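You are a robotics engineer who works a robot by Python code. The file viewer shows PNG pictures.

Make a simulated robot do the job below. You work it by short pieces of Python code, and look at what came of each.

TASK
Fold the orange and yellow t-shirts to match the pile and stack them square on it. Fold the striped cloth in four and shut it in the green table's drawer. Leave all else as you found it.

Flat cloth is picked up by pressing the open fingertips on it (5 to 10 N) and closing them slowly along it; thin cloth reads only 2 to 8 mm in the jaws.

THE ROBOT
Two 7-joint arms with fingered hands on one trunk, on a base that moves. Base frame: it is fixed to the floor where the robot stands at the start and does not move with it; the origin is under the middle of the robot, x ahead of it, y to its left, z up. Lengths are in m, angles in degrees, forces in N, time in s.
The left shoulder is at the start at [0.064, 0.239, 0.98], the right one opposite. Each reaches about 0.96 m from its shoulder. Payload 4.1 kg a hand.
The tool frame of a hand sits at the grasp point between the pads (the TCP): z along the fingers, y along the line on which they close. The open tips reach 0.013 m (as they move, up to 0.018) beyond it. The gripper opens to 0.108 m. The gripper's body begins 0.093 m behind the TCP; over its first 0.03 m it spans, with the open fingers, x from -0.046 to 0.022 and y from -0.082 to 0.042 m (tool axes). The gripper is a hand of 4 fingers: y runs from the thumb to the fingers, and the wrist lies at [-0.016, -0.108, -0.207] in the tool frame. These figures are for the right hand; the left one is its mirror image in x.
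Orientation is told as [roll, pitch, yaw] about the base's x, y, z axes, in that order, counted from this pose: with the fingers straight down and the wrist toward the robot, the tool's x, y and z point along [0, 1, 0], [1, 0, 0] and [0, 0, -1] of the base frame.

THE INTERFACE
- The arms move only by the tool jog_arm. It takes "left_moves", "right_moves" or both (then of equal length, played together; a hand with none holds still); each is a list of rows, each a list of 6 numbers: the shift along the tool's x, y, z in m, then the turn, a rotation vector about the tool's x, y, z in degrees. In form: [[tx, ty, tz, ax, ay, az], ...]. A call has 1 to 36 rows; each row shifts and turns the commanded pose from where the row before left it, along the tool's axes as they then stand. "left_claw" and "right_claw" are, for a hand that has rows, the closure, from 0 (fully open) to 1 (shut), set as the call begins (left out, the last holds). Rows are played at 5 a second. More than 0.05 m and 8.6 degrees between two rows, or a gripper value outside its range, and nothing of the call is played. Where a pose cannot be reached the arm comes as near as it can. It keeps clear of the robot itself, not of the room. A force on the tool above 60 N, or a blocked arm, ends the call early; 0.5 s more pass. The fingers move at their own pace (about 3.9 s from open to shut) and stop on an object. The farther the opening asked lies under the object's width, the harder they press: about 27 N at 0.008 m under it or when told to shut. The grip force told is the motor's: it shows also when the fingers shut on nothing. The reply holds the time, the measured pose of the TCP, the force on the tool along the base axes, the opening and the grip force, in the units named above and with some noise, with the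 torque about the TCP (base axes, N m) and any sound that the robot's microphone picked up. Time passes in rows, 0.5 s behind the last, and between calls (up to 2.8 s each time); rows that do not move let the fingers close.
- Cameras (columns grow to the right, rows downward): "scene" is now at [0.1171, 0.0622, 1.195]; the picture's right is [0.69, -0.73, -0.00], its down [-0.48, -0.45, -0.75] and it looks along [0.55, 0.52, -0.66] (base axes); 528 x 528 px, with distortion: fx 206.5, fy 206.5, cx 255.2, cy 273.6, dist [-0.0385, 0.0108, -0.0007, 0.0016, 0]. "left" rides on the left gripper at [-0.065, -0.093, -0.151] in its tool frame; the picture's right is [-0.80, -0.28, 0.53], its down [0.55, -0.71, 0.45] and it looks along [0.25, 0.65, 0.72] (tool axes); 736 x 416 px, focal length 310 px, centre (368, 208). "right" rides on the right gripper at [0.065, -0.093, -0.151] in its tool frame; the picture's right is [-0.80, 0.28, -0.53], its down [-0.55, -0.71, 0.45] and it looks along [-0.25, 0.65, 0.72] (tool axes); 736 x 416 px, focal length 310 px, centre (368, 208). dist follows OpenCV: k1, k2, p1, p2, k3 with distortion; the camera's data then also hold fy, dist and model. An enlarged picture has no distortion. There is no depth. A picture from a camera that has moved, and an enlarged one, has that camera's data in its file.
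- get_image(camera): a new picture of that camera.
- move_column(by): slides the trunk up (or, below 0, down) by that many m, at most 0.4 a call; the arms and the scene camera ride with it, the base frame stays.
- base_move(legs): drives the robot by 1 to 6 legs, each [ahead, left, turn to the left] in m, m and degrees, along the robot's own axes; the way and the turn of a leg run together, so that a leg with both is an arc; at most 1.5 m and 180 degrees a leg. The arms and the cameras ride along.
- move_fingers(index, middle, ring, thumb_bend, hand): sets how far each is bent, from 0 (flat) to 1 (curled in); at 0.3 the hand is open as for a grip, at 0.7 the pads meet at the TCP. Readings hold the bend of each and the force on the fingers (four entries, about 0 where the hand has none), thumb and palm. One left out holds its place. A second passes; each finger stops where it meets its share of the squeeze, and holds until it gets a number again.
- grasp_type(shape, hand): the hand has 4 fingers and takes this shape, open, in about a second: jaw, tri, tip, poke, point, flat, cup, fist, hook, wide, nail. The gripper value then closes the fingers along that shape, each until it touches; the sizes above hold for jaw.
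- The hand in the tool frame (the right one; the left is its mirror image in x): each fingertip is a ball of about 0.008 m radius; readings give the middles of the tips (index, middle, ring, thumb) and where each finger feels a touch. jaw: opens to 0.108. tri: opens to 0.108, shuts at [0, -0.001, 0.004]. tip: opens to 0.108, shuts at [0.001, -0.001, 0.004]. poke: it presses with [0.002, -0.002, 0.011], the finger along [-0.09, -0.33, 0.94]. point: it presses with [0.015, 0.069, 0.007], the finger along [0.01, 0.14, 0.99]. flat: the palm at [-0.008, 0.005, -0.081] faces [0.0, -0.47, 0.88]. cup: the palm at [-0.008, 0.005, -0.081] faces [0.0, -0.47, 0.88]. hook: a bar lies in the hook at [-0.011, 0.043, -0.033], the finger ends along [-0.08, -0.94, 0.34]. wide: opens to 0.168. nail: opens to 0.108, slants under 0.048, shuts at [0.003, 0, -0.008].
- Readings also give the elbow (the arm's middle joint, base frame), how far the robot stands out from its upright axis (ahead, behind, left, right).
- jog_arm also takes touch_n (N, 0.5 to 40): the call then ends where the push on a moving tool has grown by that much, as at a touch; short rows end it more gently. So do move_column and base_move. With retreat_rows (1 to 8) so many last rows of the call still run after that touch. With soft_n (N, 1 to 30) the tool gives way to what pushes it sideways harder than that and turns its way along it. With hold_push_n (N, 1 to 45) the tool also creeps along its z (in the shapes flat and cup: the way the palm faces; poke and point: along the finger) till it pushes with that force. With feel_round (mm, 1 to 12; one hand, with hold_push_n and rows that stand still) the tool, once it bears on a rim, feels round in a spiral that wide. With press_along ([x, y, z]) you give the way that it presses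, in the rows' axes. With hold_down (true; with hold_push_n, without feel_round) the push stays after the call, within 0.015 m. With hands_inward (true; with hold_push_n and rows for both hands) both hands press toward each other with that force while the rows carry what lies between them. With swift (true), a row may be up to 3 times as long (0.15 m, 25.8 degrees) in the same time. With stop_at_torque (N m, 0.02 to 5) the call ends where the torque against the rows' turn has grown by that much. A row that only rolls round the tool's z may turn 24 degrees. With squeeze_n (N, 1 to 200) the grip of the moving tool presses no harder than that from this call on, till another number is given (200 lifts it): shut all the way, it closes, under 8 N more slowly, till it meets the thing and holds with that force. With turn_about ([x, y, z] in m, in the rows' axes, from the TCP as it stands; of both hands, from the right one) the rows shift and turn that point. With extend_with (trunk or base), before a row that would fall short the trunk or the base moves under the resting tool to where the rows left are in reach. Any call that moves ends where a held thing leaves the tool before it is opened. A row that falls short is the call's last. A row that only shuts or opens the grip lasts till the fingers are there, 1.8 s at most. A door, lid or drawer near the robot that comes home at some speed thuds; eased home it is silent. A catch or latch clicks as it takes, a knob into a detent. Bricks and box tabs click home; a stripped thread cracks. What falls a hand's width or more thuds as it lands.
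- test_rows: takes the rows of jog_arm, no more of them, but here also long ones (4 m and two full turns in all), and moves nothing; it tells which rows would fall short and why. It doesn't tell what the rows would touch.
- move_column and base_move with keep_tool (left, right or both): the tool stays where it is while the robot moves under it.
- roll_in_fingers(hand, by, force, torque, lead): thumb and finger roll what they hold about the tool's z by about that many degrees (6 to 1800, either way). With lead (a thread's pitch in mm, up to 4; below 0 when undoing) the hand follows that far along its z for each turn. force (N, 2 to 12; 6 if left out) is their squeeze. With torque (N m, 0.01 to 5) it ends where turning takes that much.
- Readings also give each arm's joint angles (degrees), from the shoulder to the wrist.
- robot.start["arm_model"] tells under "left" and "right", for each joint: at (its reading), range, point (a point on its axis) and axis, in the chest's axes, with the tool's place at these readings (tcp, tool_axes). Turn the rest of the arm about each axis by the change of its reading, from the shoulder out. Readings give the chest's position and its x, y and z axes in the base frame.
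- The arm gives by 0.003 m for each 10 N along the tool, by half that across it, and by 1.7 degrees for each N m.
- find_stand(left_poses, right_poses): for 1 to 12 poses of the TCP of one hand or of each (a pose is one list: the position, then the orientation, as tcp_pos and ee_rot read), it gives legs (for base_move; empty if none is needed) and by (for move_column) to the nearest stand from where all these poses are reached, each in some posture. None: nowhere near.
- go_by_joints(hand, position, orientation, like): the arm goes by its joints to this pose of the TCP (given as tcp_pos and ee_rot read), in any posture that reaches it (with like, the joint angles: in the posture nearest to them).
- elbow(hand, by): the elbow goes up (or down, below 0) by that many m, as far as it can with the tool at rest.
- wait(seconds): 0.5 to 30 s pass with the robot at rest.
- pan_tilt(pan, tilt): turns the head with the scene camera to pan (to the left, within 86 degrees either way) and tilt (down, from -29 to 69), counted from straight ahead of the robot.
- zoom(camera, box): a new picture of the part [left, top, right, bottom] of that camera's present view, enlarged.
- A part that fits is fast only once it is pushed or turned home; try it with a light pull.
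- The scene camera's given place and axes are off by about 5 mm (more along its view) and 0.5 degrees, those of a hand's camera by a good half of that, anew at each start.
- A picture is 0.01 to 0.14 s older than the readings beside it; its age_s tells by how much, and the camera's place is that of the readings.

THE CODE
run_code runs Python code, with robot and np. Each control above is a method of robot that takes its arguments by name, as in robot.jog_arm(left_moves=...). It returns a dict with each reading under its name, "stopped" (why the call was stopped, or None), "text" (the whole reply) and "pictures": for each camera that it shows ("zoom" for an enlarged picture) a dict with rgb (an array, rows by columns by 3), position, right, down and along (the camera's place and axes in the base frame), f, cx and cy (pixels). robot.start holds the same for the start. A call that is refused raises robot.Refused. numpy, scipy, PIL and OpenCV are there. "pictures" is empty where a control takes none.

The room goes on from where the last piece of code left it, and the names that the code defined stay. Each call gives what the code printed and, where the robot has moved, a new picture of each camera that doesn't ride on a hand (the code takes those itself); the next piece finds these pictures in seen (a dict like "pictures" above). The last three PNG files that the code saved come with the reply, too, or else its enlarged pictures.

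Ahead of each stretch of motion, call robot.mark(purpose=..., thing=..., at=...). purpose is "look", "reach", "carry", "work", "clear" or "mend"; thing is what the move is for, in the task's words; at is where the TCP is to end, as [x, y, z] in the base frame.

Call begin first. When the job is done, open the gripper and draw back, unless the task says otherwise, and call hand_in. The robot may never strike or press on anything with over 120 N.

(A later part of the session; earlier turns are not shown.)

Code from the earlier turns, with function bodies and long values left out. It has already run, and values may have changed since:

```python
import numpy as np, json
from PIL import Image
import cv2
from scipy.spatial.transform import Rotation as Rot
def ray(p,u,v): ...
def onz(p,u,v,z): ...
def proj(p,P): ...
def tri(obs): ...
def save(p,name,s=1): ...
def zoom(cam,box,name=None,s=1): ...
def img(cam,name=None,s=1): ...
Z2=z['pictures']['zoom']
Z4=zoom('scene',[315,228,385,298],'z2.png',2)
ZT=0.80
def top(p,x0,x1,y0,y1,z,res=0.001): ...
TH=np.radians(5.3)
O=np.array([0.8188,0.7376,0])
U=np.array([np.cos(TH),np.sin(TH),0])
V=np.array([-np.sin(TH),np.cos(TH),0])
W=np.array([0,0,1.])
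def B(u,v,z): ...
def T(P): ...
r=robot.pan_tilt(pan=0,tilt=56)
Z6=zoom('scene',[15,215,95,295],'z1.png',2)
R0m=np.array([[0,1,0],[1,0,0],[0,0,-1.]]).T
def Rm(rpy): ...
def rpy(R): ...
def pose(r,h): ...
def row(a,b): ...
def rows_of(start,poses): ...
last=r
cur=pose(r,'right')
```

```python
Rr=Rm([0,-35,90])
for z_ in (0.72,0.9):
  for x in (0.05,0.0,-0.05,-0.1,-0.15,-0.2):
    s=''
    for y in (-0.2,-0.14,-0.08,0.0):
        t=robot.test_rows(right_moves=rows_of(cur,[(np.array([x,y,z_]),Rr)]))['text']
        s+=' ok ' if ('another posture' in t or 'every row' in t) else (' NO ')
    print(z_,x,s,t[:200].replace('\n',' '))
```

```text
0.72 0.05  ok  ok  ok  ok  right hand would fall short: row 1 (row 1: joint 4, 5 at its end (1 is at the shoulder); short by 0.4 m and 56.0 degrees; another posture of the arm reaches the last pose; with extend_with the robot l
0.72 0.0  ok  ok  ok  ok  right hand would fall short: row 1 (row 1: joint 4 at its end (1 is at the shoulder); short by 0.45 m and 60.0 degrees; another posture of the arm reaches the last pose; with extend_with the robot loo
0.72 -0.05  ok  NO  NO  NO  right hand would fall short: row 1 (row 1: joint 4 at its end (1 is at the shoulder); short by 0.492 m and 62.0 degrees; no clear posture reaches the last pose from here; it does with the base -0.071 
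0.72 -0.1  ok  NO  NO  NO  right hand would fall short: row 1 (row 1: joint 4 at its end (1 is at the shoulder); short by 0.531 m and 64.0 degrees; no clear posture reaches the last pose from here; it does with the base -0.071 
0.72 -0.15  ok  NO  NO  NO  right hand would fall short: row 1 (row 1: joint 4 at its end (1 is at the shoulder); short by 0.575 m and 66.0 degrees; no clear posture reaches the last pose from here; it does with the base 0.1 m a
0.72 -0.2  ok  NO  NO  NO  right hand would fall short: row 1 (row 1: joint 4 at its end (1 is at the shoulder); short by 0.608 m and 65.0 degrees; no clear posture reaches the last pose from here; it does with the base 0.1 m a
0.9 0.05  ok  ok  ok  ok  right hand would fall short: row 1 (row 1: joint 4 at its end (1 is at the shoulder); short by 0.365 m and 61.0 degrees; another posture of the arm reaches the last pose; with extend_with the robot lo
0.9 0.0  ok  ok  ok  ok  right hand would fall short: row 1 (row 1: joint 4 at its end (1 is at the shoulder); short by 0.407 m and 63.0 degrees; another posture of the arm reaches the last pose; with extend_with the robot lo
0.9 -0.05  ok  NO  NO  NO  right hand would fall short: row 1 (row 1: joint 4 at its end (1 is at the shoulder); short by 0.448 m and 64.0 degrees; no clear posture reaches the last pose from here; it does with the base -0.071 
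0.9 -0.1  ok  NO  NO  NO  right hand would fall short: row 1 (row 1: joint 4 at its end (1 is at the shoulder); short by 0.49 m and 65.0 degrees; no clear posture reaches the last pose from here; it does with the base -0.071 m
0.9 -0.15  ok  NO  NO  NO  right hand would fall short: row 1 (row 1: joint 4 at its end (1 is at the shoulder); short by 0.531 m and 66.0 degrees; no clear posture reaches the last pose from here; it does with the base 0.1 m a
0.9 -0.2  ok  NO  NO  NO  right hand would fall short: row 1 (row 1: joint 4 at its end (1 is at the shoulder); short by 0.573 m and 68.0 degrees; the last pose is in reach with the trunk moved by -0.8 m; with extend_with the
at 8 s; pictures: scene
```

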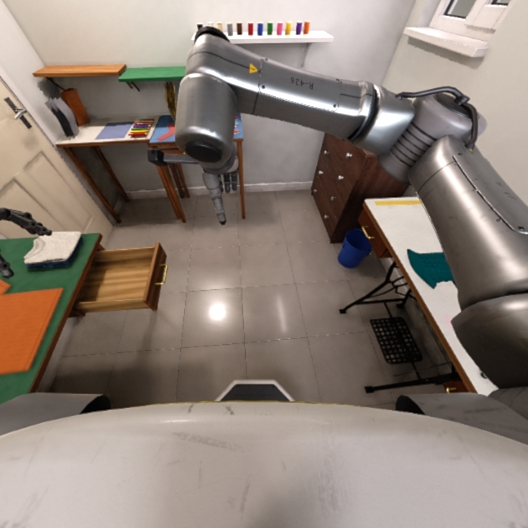

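```python
from scipy.optimize import least_squares
AM=robot.start['arm_model']
def fk(h,q,full=False):
    m=AM[h];R=np.eye(3);t=np.zeros(3);pts=[]
    for i in range(7):
        a=np.array(m['axis'][i]);p=np.array(m['point'][i])
        pts.append(R@p+t)
        Ri=Rot.from_rotvec(a/np.linalg.norm(a)*np.radians(q[i]-m['at'][i])).as_matrix()
        t=R@(p-Ri@p)+t;R=R@Ri
    P=R@np.array(m['tcp'])+t;Rt=R@np.array(m['tool_axes']).T
    return (P,Rt,np.array(pts)) if full else (P,Rt)
def ik(h,P,R,q0,wq=0.0005):
    rg=np.array(AM[h]['range']);lo=rg[:,0]+2;hi=rg[:,1]-2
    q0=np.clip(q0,lo+0.1,hi-0.1)
    def f(q):
        p,r=fk(h,q)
        return np.r_[(p-P)*10,Rot.from_matrix(r@R.T).as_rotvec()*2,(q-q0)*wq*0.1]
    s=least_squares(f,q0,bounds=(lo,hi),max_nfev=60)
    e=f(s.x);return s.x,np.linalg.norm(e[:3])/10,np.degrees(np.linalg.norm(e[3:6])/2)
def iks(h,P,R,n=12,seed=0):
    rng=np.random.default_rng(seed);rg=np.array(AM[h]['range']);out=[]
    for i in range(n):
        q,e,a=ik(h,P,R,rng.uniform(rg[:,0]*0.7,rg[:,1]*0.7))
        if e<0.002 and a<1: out.append(q)
    return out
for h in ('left','right'): print(fk(h,last[h+'_joint angles'])[0]+last['chest position'],last[h+'_tcp_pos'])
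import time
for cz in (1.3,1.15):
  for P,o in [([0.67,-0.22,0.81],[0,0,90]),([0.67,0.07,0.81],[0,0,90]),([0.38,0.15,0.81],[0,0,90]),([0.38,0,0.81],[0,0,90]),([0.38,-0.06,0.81],[0,0,35]),([0.74,-0.06,0.83],[0,0,35])]:
    t0=time.time();s=iks('right',np.array(P)-[0,0,cz],Rm(o),6)
    print(cz,P,o,len(s),round(time.time()-t0,1))
    for q in s[:4]: print('    ',q.round(0),(fk('right',q,True)[2][3]+[0,0,cz]).round(2))
```

```text
[0.4263 0.5192 1.1422] [0.4281, 0.5208, 1.1367]
[0.5541 0.0799 1.1698] [0.5562, 0.0815, 1.1657]
1.3 [0.67, -0.22, 0.81] [0, 0, 90] 6 0.4
     [  67.   41. -114.   48.  -12.   49.   67.] [ 0.42 -0.4   1.2 ]
     [ 82.   1. 145.  64. 105.  80.  27.] [ 0.45 -0.17  1.22]
     [  70.   -5.  100.   42.  -42.  -91. -123.] [ 0.43 -0.17  1.16]
     [ 45.  31. -37.  38. -88.  73.  84.] [ 0.37 -0.38  1.09]
1.3 [0.67, 0.07, 0.81] [0, 0, 90] 6 0.3
     [  74.   11. -123.   37.   -4.   39.   83.] [ 0.45 -0.21  1.18]
     [  86.   -0. -140.   33. -162.  -42.  -92.] [ 0.45 -0.12  1.24]
     [  79.  -21.  113.   27.  -54.  -67. -100.] [ 0.4  -0.05  1.19]
     [ 59.   7. -54.  25. -84.  58.  98.] [ 0.41 -0.2   1.11]
1.3 [0.38, 0.15, 0.81] [0, 0, 90] 5 0.3
     [  46.   17.  -73.   90. -122.   49.  164.] [ 0.37 -0.29  1.05]
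     [  74.   16. -103.   89. -115.   24. -170.] [ 0.45 -0.23  1.2 ]
     [  24.    7.  -47.   91. -136.   71.  143.] [ 0.25 -0.25  0.96]
     [  19.    3.  -40.   92. -140.   76.  137.] [ 0.22 -0.23  0.94]
1.3 [0.38, 0, 0.81] [0, 0, 90] 4 0.4
     [  45.   40.  -78.  103. -112.   41.  157.] [ 0.35 -0.43  1.1 ]
     [  16.   24.  -39.  104. -125.   72.  134.] [ 0.2  -0.37  0.96]
     [   8.   15.  -28.  104. -132.   83.  125.] [ 0.15 -0.32  0.93]
     [  -3.  -10.   -5.  107. -153.  101.  100.] [ 0.08 -0.17  0.92]
1.3 [0.38, -0.06, 0.81] [0, 0, 35] 5 0.3
     [  58.   42. -120.  126.  -10.  -64.  103.] [ 0.38 -0.43  1.16]
     [   8.   33.  -42.  124. -161.   69. -160.] [ 0.15 -0.43  0.98]
     [  -8.   15.  -21.  123. -162.   73.  170.] [ 0.04 -0.33  0.93]
     [  -8.   15.  -21.  123. -162.   73.  170.] [ 0.04 -0.33  0.93]
1.3 [0.74, -0.06, 0.83] [0, 0, 35] 5 0.3
     [  80.   27. -125.   54.  -42.    8.  161.] [ 0.46 -0.3   1.25]
     [ 87. -21. 128.  52. -54. -46. -78.] [ 0.4  -0.04  1.23]
     [  44.   16.  -24.   54. -138.   54.  162.] [ 0.37 -0.29  1.06]
     [  42.   13.  -18.   54. -142.   56.  159.] [ 0.36 -0.28  1.05]
1.15 [0.67, -0.22, 0.81] [0, 0, 90] 6 0.4
     [  79.   53. -109.   65.  -23.   51.   82.] [ 0.41 -0.45  1.16]
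     [ 102.   37. -143.   66. -162.  -50. -110.] [ 0.45 -0.33  1.26]
     [  87.   -8.  108.   60.  -54. -104. -126.] [ 0.45 -0.11  1.1 ]
     [ 48.  38. -29.  57. -92.  85. 101.] [ 0.37 -0.42  0.98]
1.15 [0.67, 0.07, 0.81] [0, 0, 90] 6 0.4
     [  91.   23. -122.   60.   -8.   36.   94.] [ 0.47 -0.25  1.17]
     [ 106.   11. -135.   57. -162.  -38.  -88.] [ 0.46 -0.15  1.24]
     [ 106.  -21.  145.   49.  -75.  -74. -106.] [ 0.4  -0.    1.17]
     [ 67.  20. -62.  50. -79.  62. 119.] [ 0.45 -0.27  1.03]
1.15 [0.38, 0.15, 0.81] [0, 0, 90] 5 0.4
     [ 106.   18. -127.  113.   -9.  -13.  111.] [ 0.46 -0.19  1.26]
     [  80.   24.  -88.  104. -108.   40. -170.] [ 0.47 -0.27  1.11]
     [  34.    5.  -40.  106. -133.   90.  157.] [ 0.3  -0.23  0.84]
     [  30.    1.  -36.  106. -137.   94.  152.] [ 0.28 -0.21  0.83]
1.15 [0.38, 0, 0.81] [0, 0, 90] 5 0.3
     [  53.   44.  -65.  118. -107.   56.  168.] [ 0.37 -0.44  1.01]
     [  93.   43. -111.  118. -106.   18. -170.] [ 0.45 -0.37  1.22]
     [  25.   22.  -30.  119. -120.   92.  150.] [ 0.26 -0.36  0.84]
     [  24.   21.  -29.  119. -121.   93.  149.] [ 0.26 -0.35  0.83]
1.15 [0.38, -0.06, 0.81] [0, 0, 35] 4 0.2
     [  25.   36.  -37.  139. -148.   93. -147.] [ 0.26 -0.44  0.87]
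     [   2.    5.  -12.  141. -162.  106.  170.] [ 0.11 -0.26  0.77]
     [   2.    5.  -12.  141. -162.  106.  170.] [ 0.11 -0.26  0.77]
     [   2.    5.  -12.  141. -162.  106.  170.] [ 0.11 -0.26  0.77]
1.15 [0.74, -0.06, 0.83] [0, 0, 35] 6 0.3
     [ 101.   33. -137.   74.  -20.    6.  153.] [ 0.46 -0.3   1.25]
     [  75.   39.  -79.   67.  -98.   41. -170.] [ 0.44 -0.37  1.11]
     [108. -21. 138.  67. -64. -55. -77.] [ 0.39 -0.    1.18]
     [  49.   19.  -18.   70. -140.   74.  170.] [ 0.39 -0.31  0.94]
at 8 s; pictures: none, as the robot has not moved
```

```python
def leg_to(r,u,v,hd=0):
    x,y,h=r['robot x, y, heading'];h=np.radians(h)
    d=B(u,v,0)[:2]-[x,y];c,s=np.cos(h),np.sin(h)
    d=np.array([c*d[0]+s*d[1],-s*d[0]+c*d[1]])
    th=TH+np.pi/2+np.radians(hd)-h
    if abs(th)<1e-4: return [float(d[0]),float(d[1]),0.]
    M=np.array([[np.sin(th),-(1-np.cos(th))],[1-np.cos(th),np.sin(th)]])/th
    t=np.linalg.solve(M,d);return [float(t[0]),float(t[1]),float(np.degrees(th))]
lg=leg_to(last,-0.47,-0.32);print(lg)
robot.mark(purpose='reach',thing='orange t-shirt',at=list(map(float,B(-0.55,0.24,1.166))))
last=robot.base_move(legs=[lg])
print(last['text']);print(T(np.r_[last['robot x, y, heading'][:2],0]))
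S3=img('scene','s.png',2)
img('left','l.png');img('right','r.png')
```

```text
[0.6013688719326082, -0.02846684935491827, 95.5]
clock: 12.4
left_tcp_pos: [-0.2152, 0.7254, 1.1374]
left_ee_rot: [0.0, 0.2, 97.7]
left_force: [0.1, -1.0, -1.3]
left_ft_torque: [0.24, 0.05, 0.06]
left_gripper_width: 0.1075
left_gripper_force: 0.0
left_shape: jaw
left_bend: [0.3, 0.3, 0.3, 0.3]
left_finger forces: [0.0, 0.0, 0.0, 0.1, 0.0, 0.1]
left_fingertips: [[-0.0093, 0.0611, 0.0049], [0.0107, 0.0613, 0.004], [0.0288, 0.0615, -0.0003], [0.0075, -0.0606, 0.0022]]
left_joint angles: [-15.1, 67.3, 35.5, 135.8, 70.0, -86.3, 26.9]
left_elbow: [-0.239, 0.32, 1.17]
right_tcp_pos: [0.2029, 0.9114, 1.1665]
right_ee_rot: [-0.1, 0.0, 97.8]
right_force: [-0.4, 0.1, -0.7]
right_ft_torque: [0.06, -0.02, -0.02]
right_gripper_width: 0.108
right_gripper_force: 0.0
right_shape: jaw
right_bend: [0.3, 0.3, 0.3, 0.3]
right_finger forces: [0.0, 0.0, 0.1, 0.0, 0.1, 0.0]
right_fingertips: [[0.0091, 0.0609, 0.0036], [-0.0097, 0.0615, 0.0039], [-0.0273, 0.0621, -0.0003], [-0.0073, -0.0614, 0.0021]]
right_joint angles: [89.7, 27.3, -60.5, 100.7, -122.8, 100.4, -95.8]
right_elbow: [0.559, 0.878, 1.344]
trunk travel left (down, up): [-0.806, 0.134]
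robot x, y, heading: [0.3563, 0.3745, 97.7]
stands out: [0.64, 0.29, 0.68, 0.33]
chest position: [0.3555, 0.3752, 1.2986]
chest axes: [[-0.1353, 0.9908, -0.0023], [-0.9908, -0.1353, -0.0019], [-0.0022, 0.0021, 1.0]]
head pan, tilt: [0.1, 56.1]
cut short: leg 1
[-0.4941 -0.3188  0.    ]
at 12 s; pictures: scene, s.png, l.png, r.png
```

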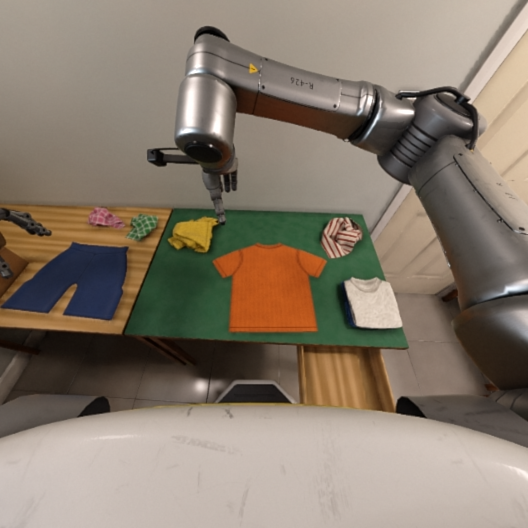

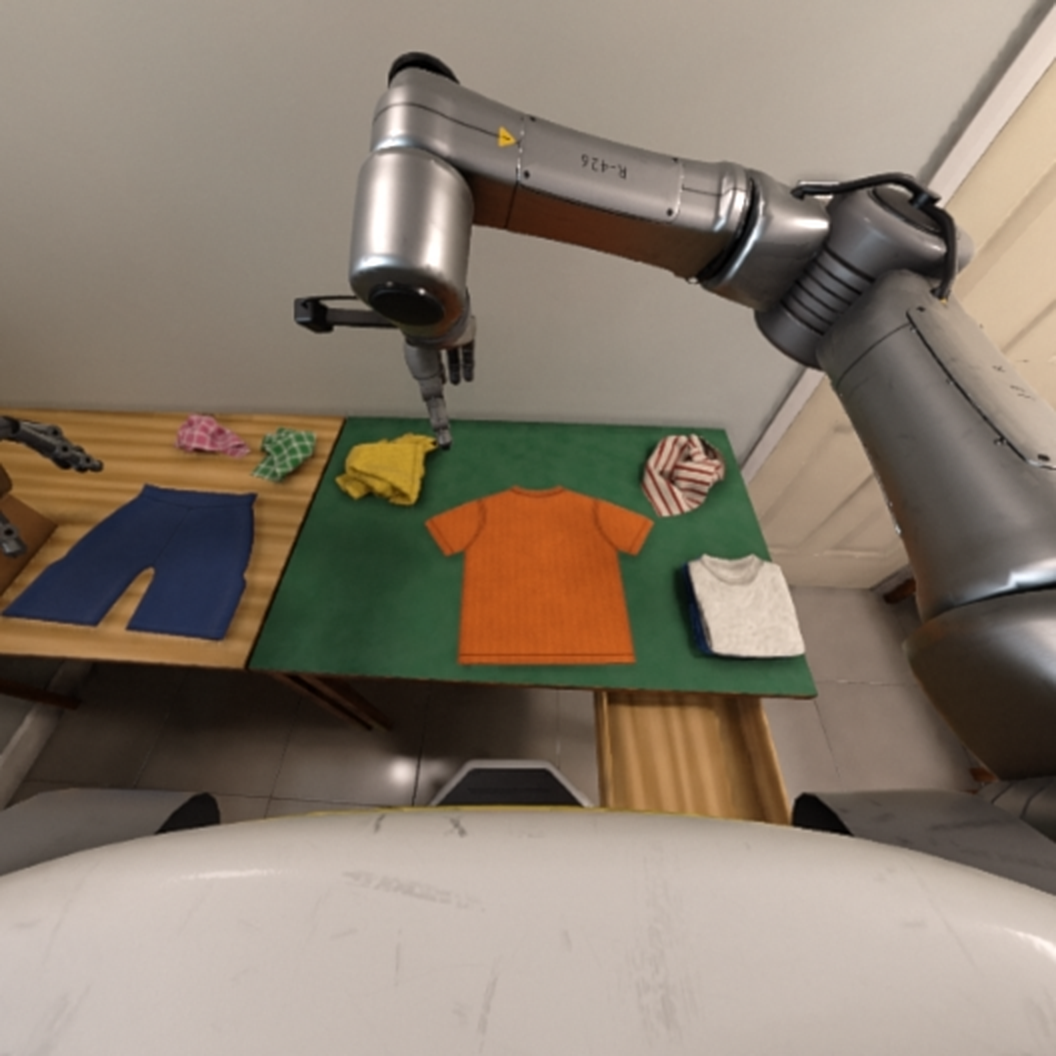

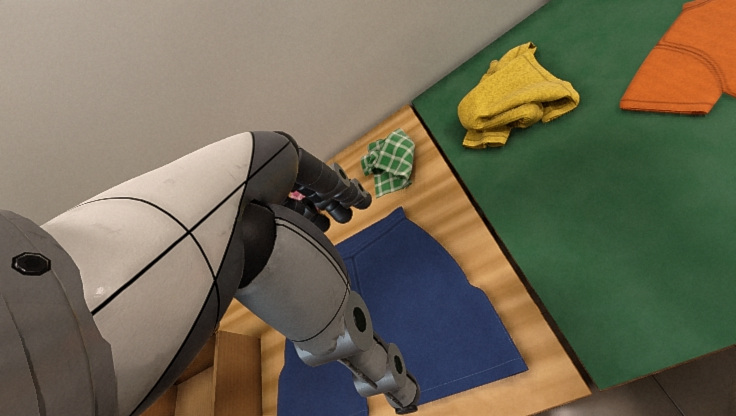

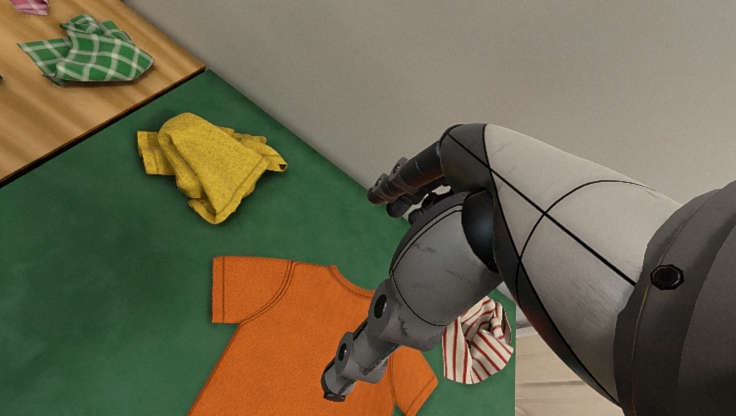

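```python
print(last['stopped'],last.get('cut short'))
def topT(p,u0,u1,v0,v1,z,res=0.001):
    us=np.arange(u0,u1,res);vs=np.arange(v1,v0,-res)
    X,Y=np.meshgrid(us,vs)
    P=O+X.reshape(-1,1)*U+Y.reshape(-1,1)*V+W*z
    uv=proj(p,P).astype(np.float32)
    return cv2.remap(p['rgb'],uv[:,0].reshape(X.shape),uv[:,1].reshape(X.shape),cv2.INTER_CUBIC)
def grid(im,u0,u1,v0,v1,res,step=0.05):
    im=im.copy();ov=im.copy()
    for u in np.arange(np.ceil(u0/step)*step,u1,step):
        x=int(round((u-u0)/res));cv2.line(ov,(x,0),(x,im.shape[0]),(255,255,255),1)
    for v in np.arange(np.ceil(v0/step)*step,v1,step):
        y=int(round((v1-v)/res));cv2.line(ov,(0,y),(im.shape[1],y),(255,255,255),1)
    im=cv2.addWeighted(im,0.75,ov,0.25,0)
    for u in np.arange(np.ceil(u0/step)*step,u1,step):
        cv2.putText(im,'%.2f'%u,(int(round((u-u0)/res))-20,12),0,0.38,(255,255,255),1,cv2.LINE_AA)
    for v in np.arange(np.ceil(v0/step)*step,v1,step):
        cv2.putText(im,'%.2f'%v,(0,int(round((v1-v)/res))+4),0,0.38,(255,255,255),1,cv2.LINE_AA)
    return im
def view(u0,u1,v0,v1,z=None,name='top.png',res=None,cam='scene',tiles=2,g=True):
    z=ZT if z is None else z
    res=res or max(u1-u0,v1-v0)/1050
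    p=img(cam);H,Wd=p['rgb'].shape[:2]
    out=topT(p,u0,u1,v0,v1,z,res)
    us=np.arange(u0,u1,res);vs=np.arange(v1,v0,-res)
    for i in range(tiles):
      for j in range(tiles):
        a0=u0+(u1-u0)*i/tiles;a1=u0+(u1-u0)*(i+1)/tiles;b0=v0+(v1-v0)*j/tiles;b1=v0+(v1-v0)*(j+1)/tiles
        c=proj(p,[B(a,b,z) for a in (a0,a1) for b in (b0,b1)])
        m=(c.min(0)+c.max(0))/2;hs=(c.max(0)-c.min(0)).max()/2*1.25+2
        box=[max(0,m[0]-hs),max(0,m[1]-hs),min(Wd,m[0]+hs),min(H,m[1]+hs)]
        try: q=zoom(cam,box)
        except Exception as e: continue
        t=topT(q,u0,u1,v0,v1,z,res)
        msk=((vs>=b0-1e-6)&(vs<=b1+1e-6))[:,None]&((us>=a0-1e-6)&(us<=a1+1e-6))[None,:]&(t.sum(2)>0)
        out[msk]=t[msk]
    Image.fromarray(grid(out,u0,u1,v0,v1,res) if g else out).save(name)
    return out
TOP0=view(-1.05,0.05,-0.05,0.72,res=0.001,tiles=3)
Zp=zoom('scene',[335,265,410,340],'z1.png',2)
Zo=zoom('scene',[205,220,335,350],'z2.png',2)
Zy=zoom('scene',[160,205,230,275]);Zs=zoom('scene',[310,205,375,270])
R3=img('right');L3=img('left')
```

```text
None leg 1
at 12 s; pictures: top.png, z1.png, z2.png
```

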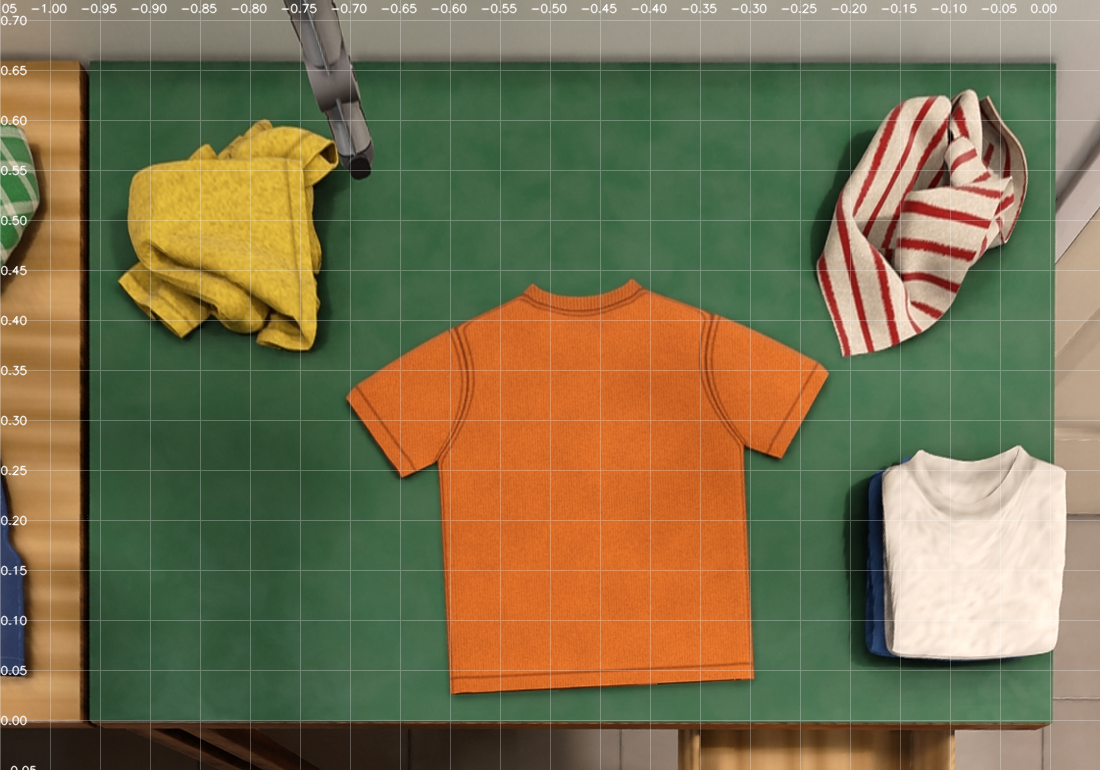

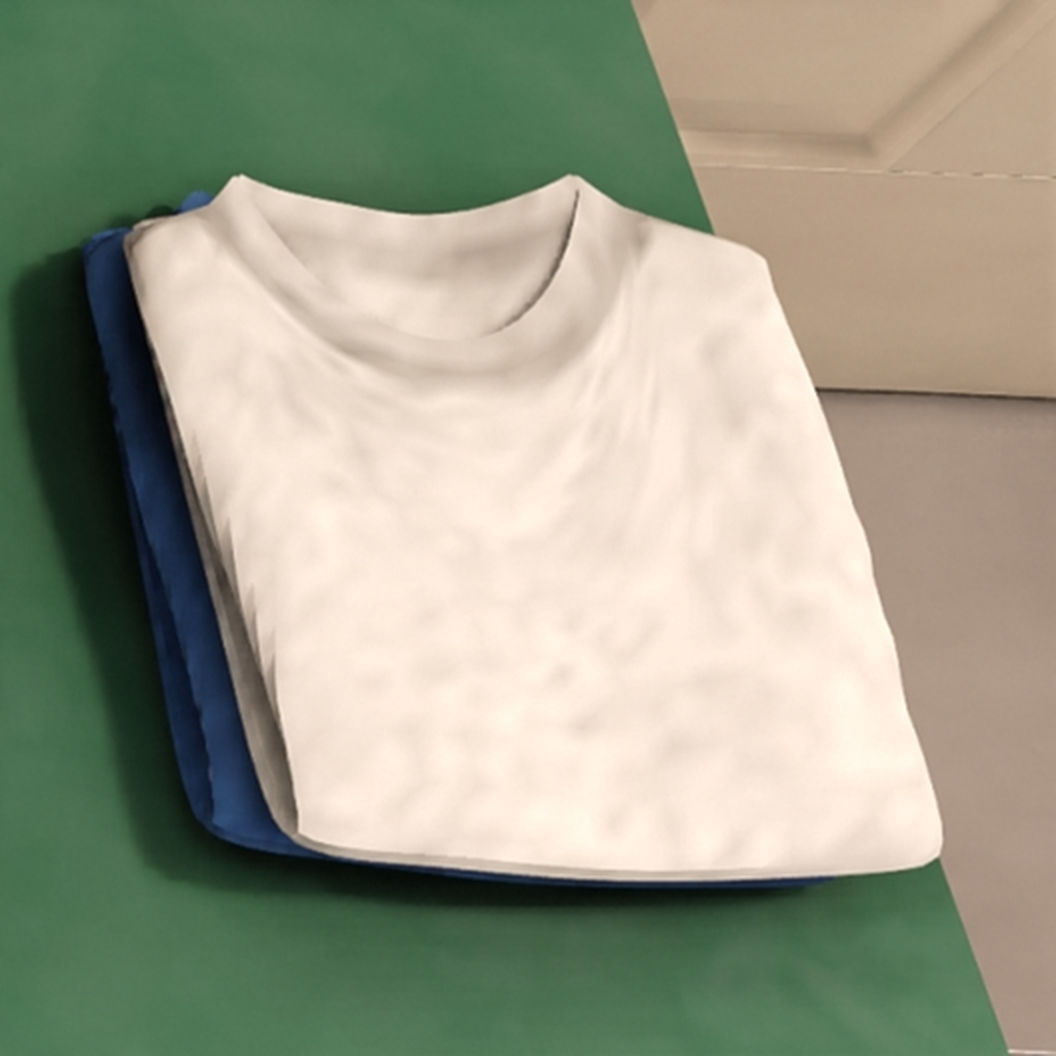

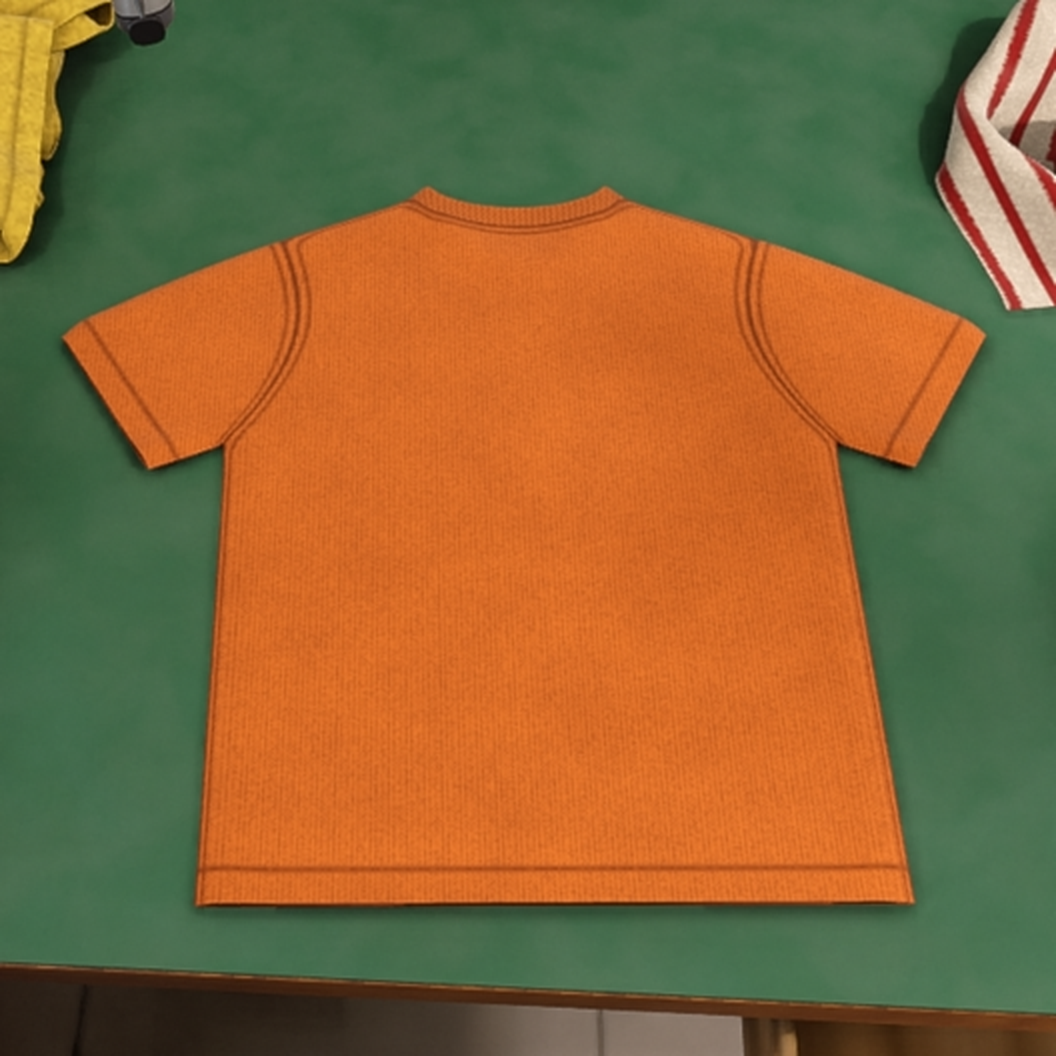

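```python
def tr2(*obs):
    X,e=tri([(p,u/2,v/2) for p,u,v in obs]);return T(X),np.round(e,4)
print('neckL',tr2((Zp,241,177),(Z6,117,553),(Z4,200,304),(Z2,87*2,126*2)))
print('neckR',tr2((Zp,574,176),(Z6,246,344),(Z2,142*2,104*2)))
print('FL',tr2((Zp,299,833),(Z6,680,574),(Z4,421,625),(Z2,176*2,166*2)))
print('FR',tr2((Zp,941,850),(Z6,872,255),(Z4,809,550),(Z2,264*2,132*2)))
print('BR',tr2((Zp,764,258),(Z4,549,269),(Z2,174*2,97*2)))
print('BL',tr2((Zp,130,228),(Z6,130,630),(Z4,150,350),(Z2,80*2,138*2)))
print('hemR',tr2((Zo,914,903),(Z6,646,942),(Z4,102,792)))
print('slvL',tr2((Zo,63,338),(R3,213*2,258*2),(L3,620*2,108*2)))
print('slvL2',tr2((Zo,147,469),(R3,212*2,323*2),(L3,708*2,115*2)))
print('tabBL',tr2((R3,205*2,69*2),(L3,413*2,104*2),(S3,345,418)))
Zy2=zoom('right',[120,90,300,240],'z1.png',1.5)
Zy3=zoom('left',[440,30,600,160],'z2.png',1.5)
a=np.hstack([Zy['rgb'],Zs['rgb']]);Image.fromarray(a).resize((1584,792),Image.LANCZOS).save('z3.png')
```

```text
neckL (array([-0.1537,  0.2458,  0.8389]), array([0.0046, 0.0019, 0.0008, 0.0044]))
neckR (array([-0.0622,  0.2476,  0.8421]), array([0.0032, 0.0028, 0.0015]))
FL (array([-0.1817,  0.0549,  0.8427]), array([0.0035, 0.0021, 0.001 , 0.0025]))
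FR (array([-0.0246,  0.0602,  0.8349]), array([0.0034, 0.0039, 0.0018, 0.0013]))
BR (array([-0.022 ,  0.2204,  0.8466]), array([0.0035, 0.0014, 0.0049]))
BL (array([-0.1839,  0.2282,  0.8357]), array([0.002 , 0.0023, 0.001 , 0.0014]))
hemR (array([-0.3019,  0.0377,  0.8124]), array([0.0024, 0.0025, 0.0014]))
slvL (array([-0.6984,  0.3203,  0.8039]), array([0.0045, 0.0057, 0.0032]))
slvL2 (array([-0.6434,  0.2407,  0.8038]), array([0.0048, 0.0064, 0.004 ]))
tabBL (array([-0.9523,  0.6391,  0.8058]), array([0.0089, 0.0085, 0.009 ]))
at 12 s; pictures: z1.png, z2.png, z3.png
```

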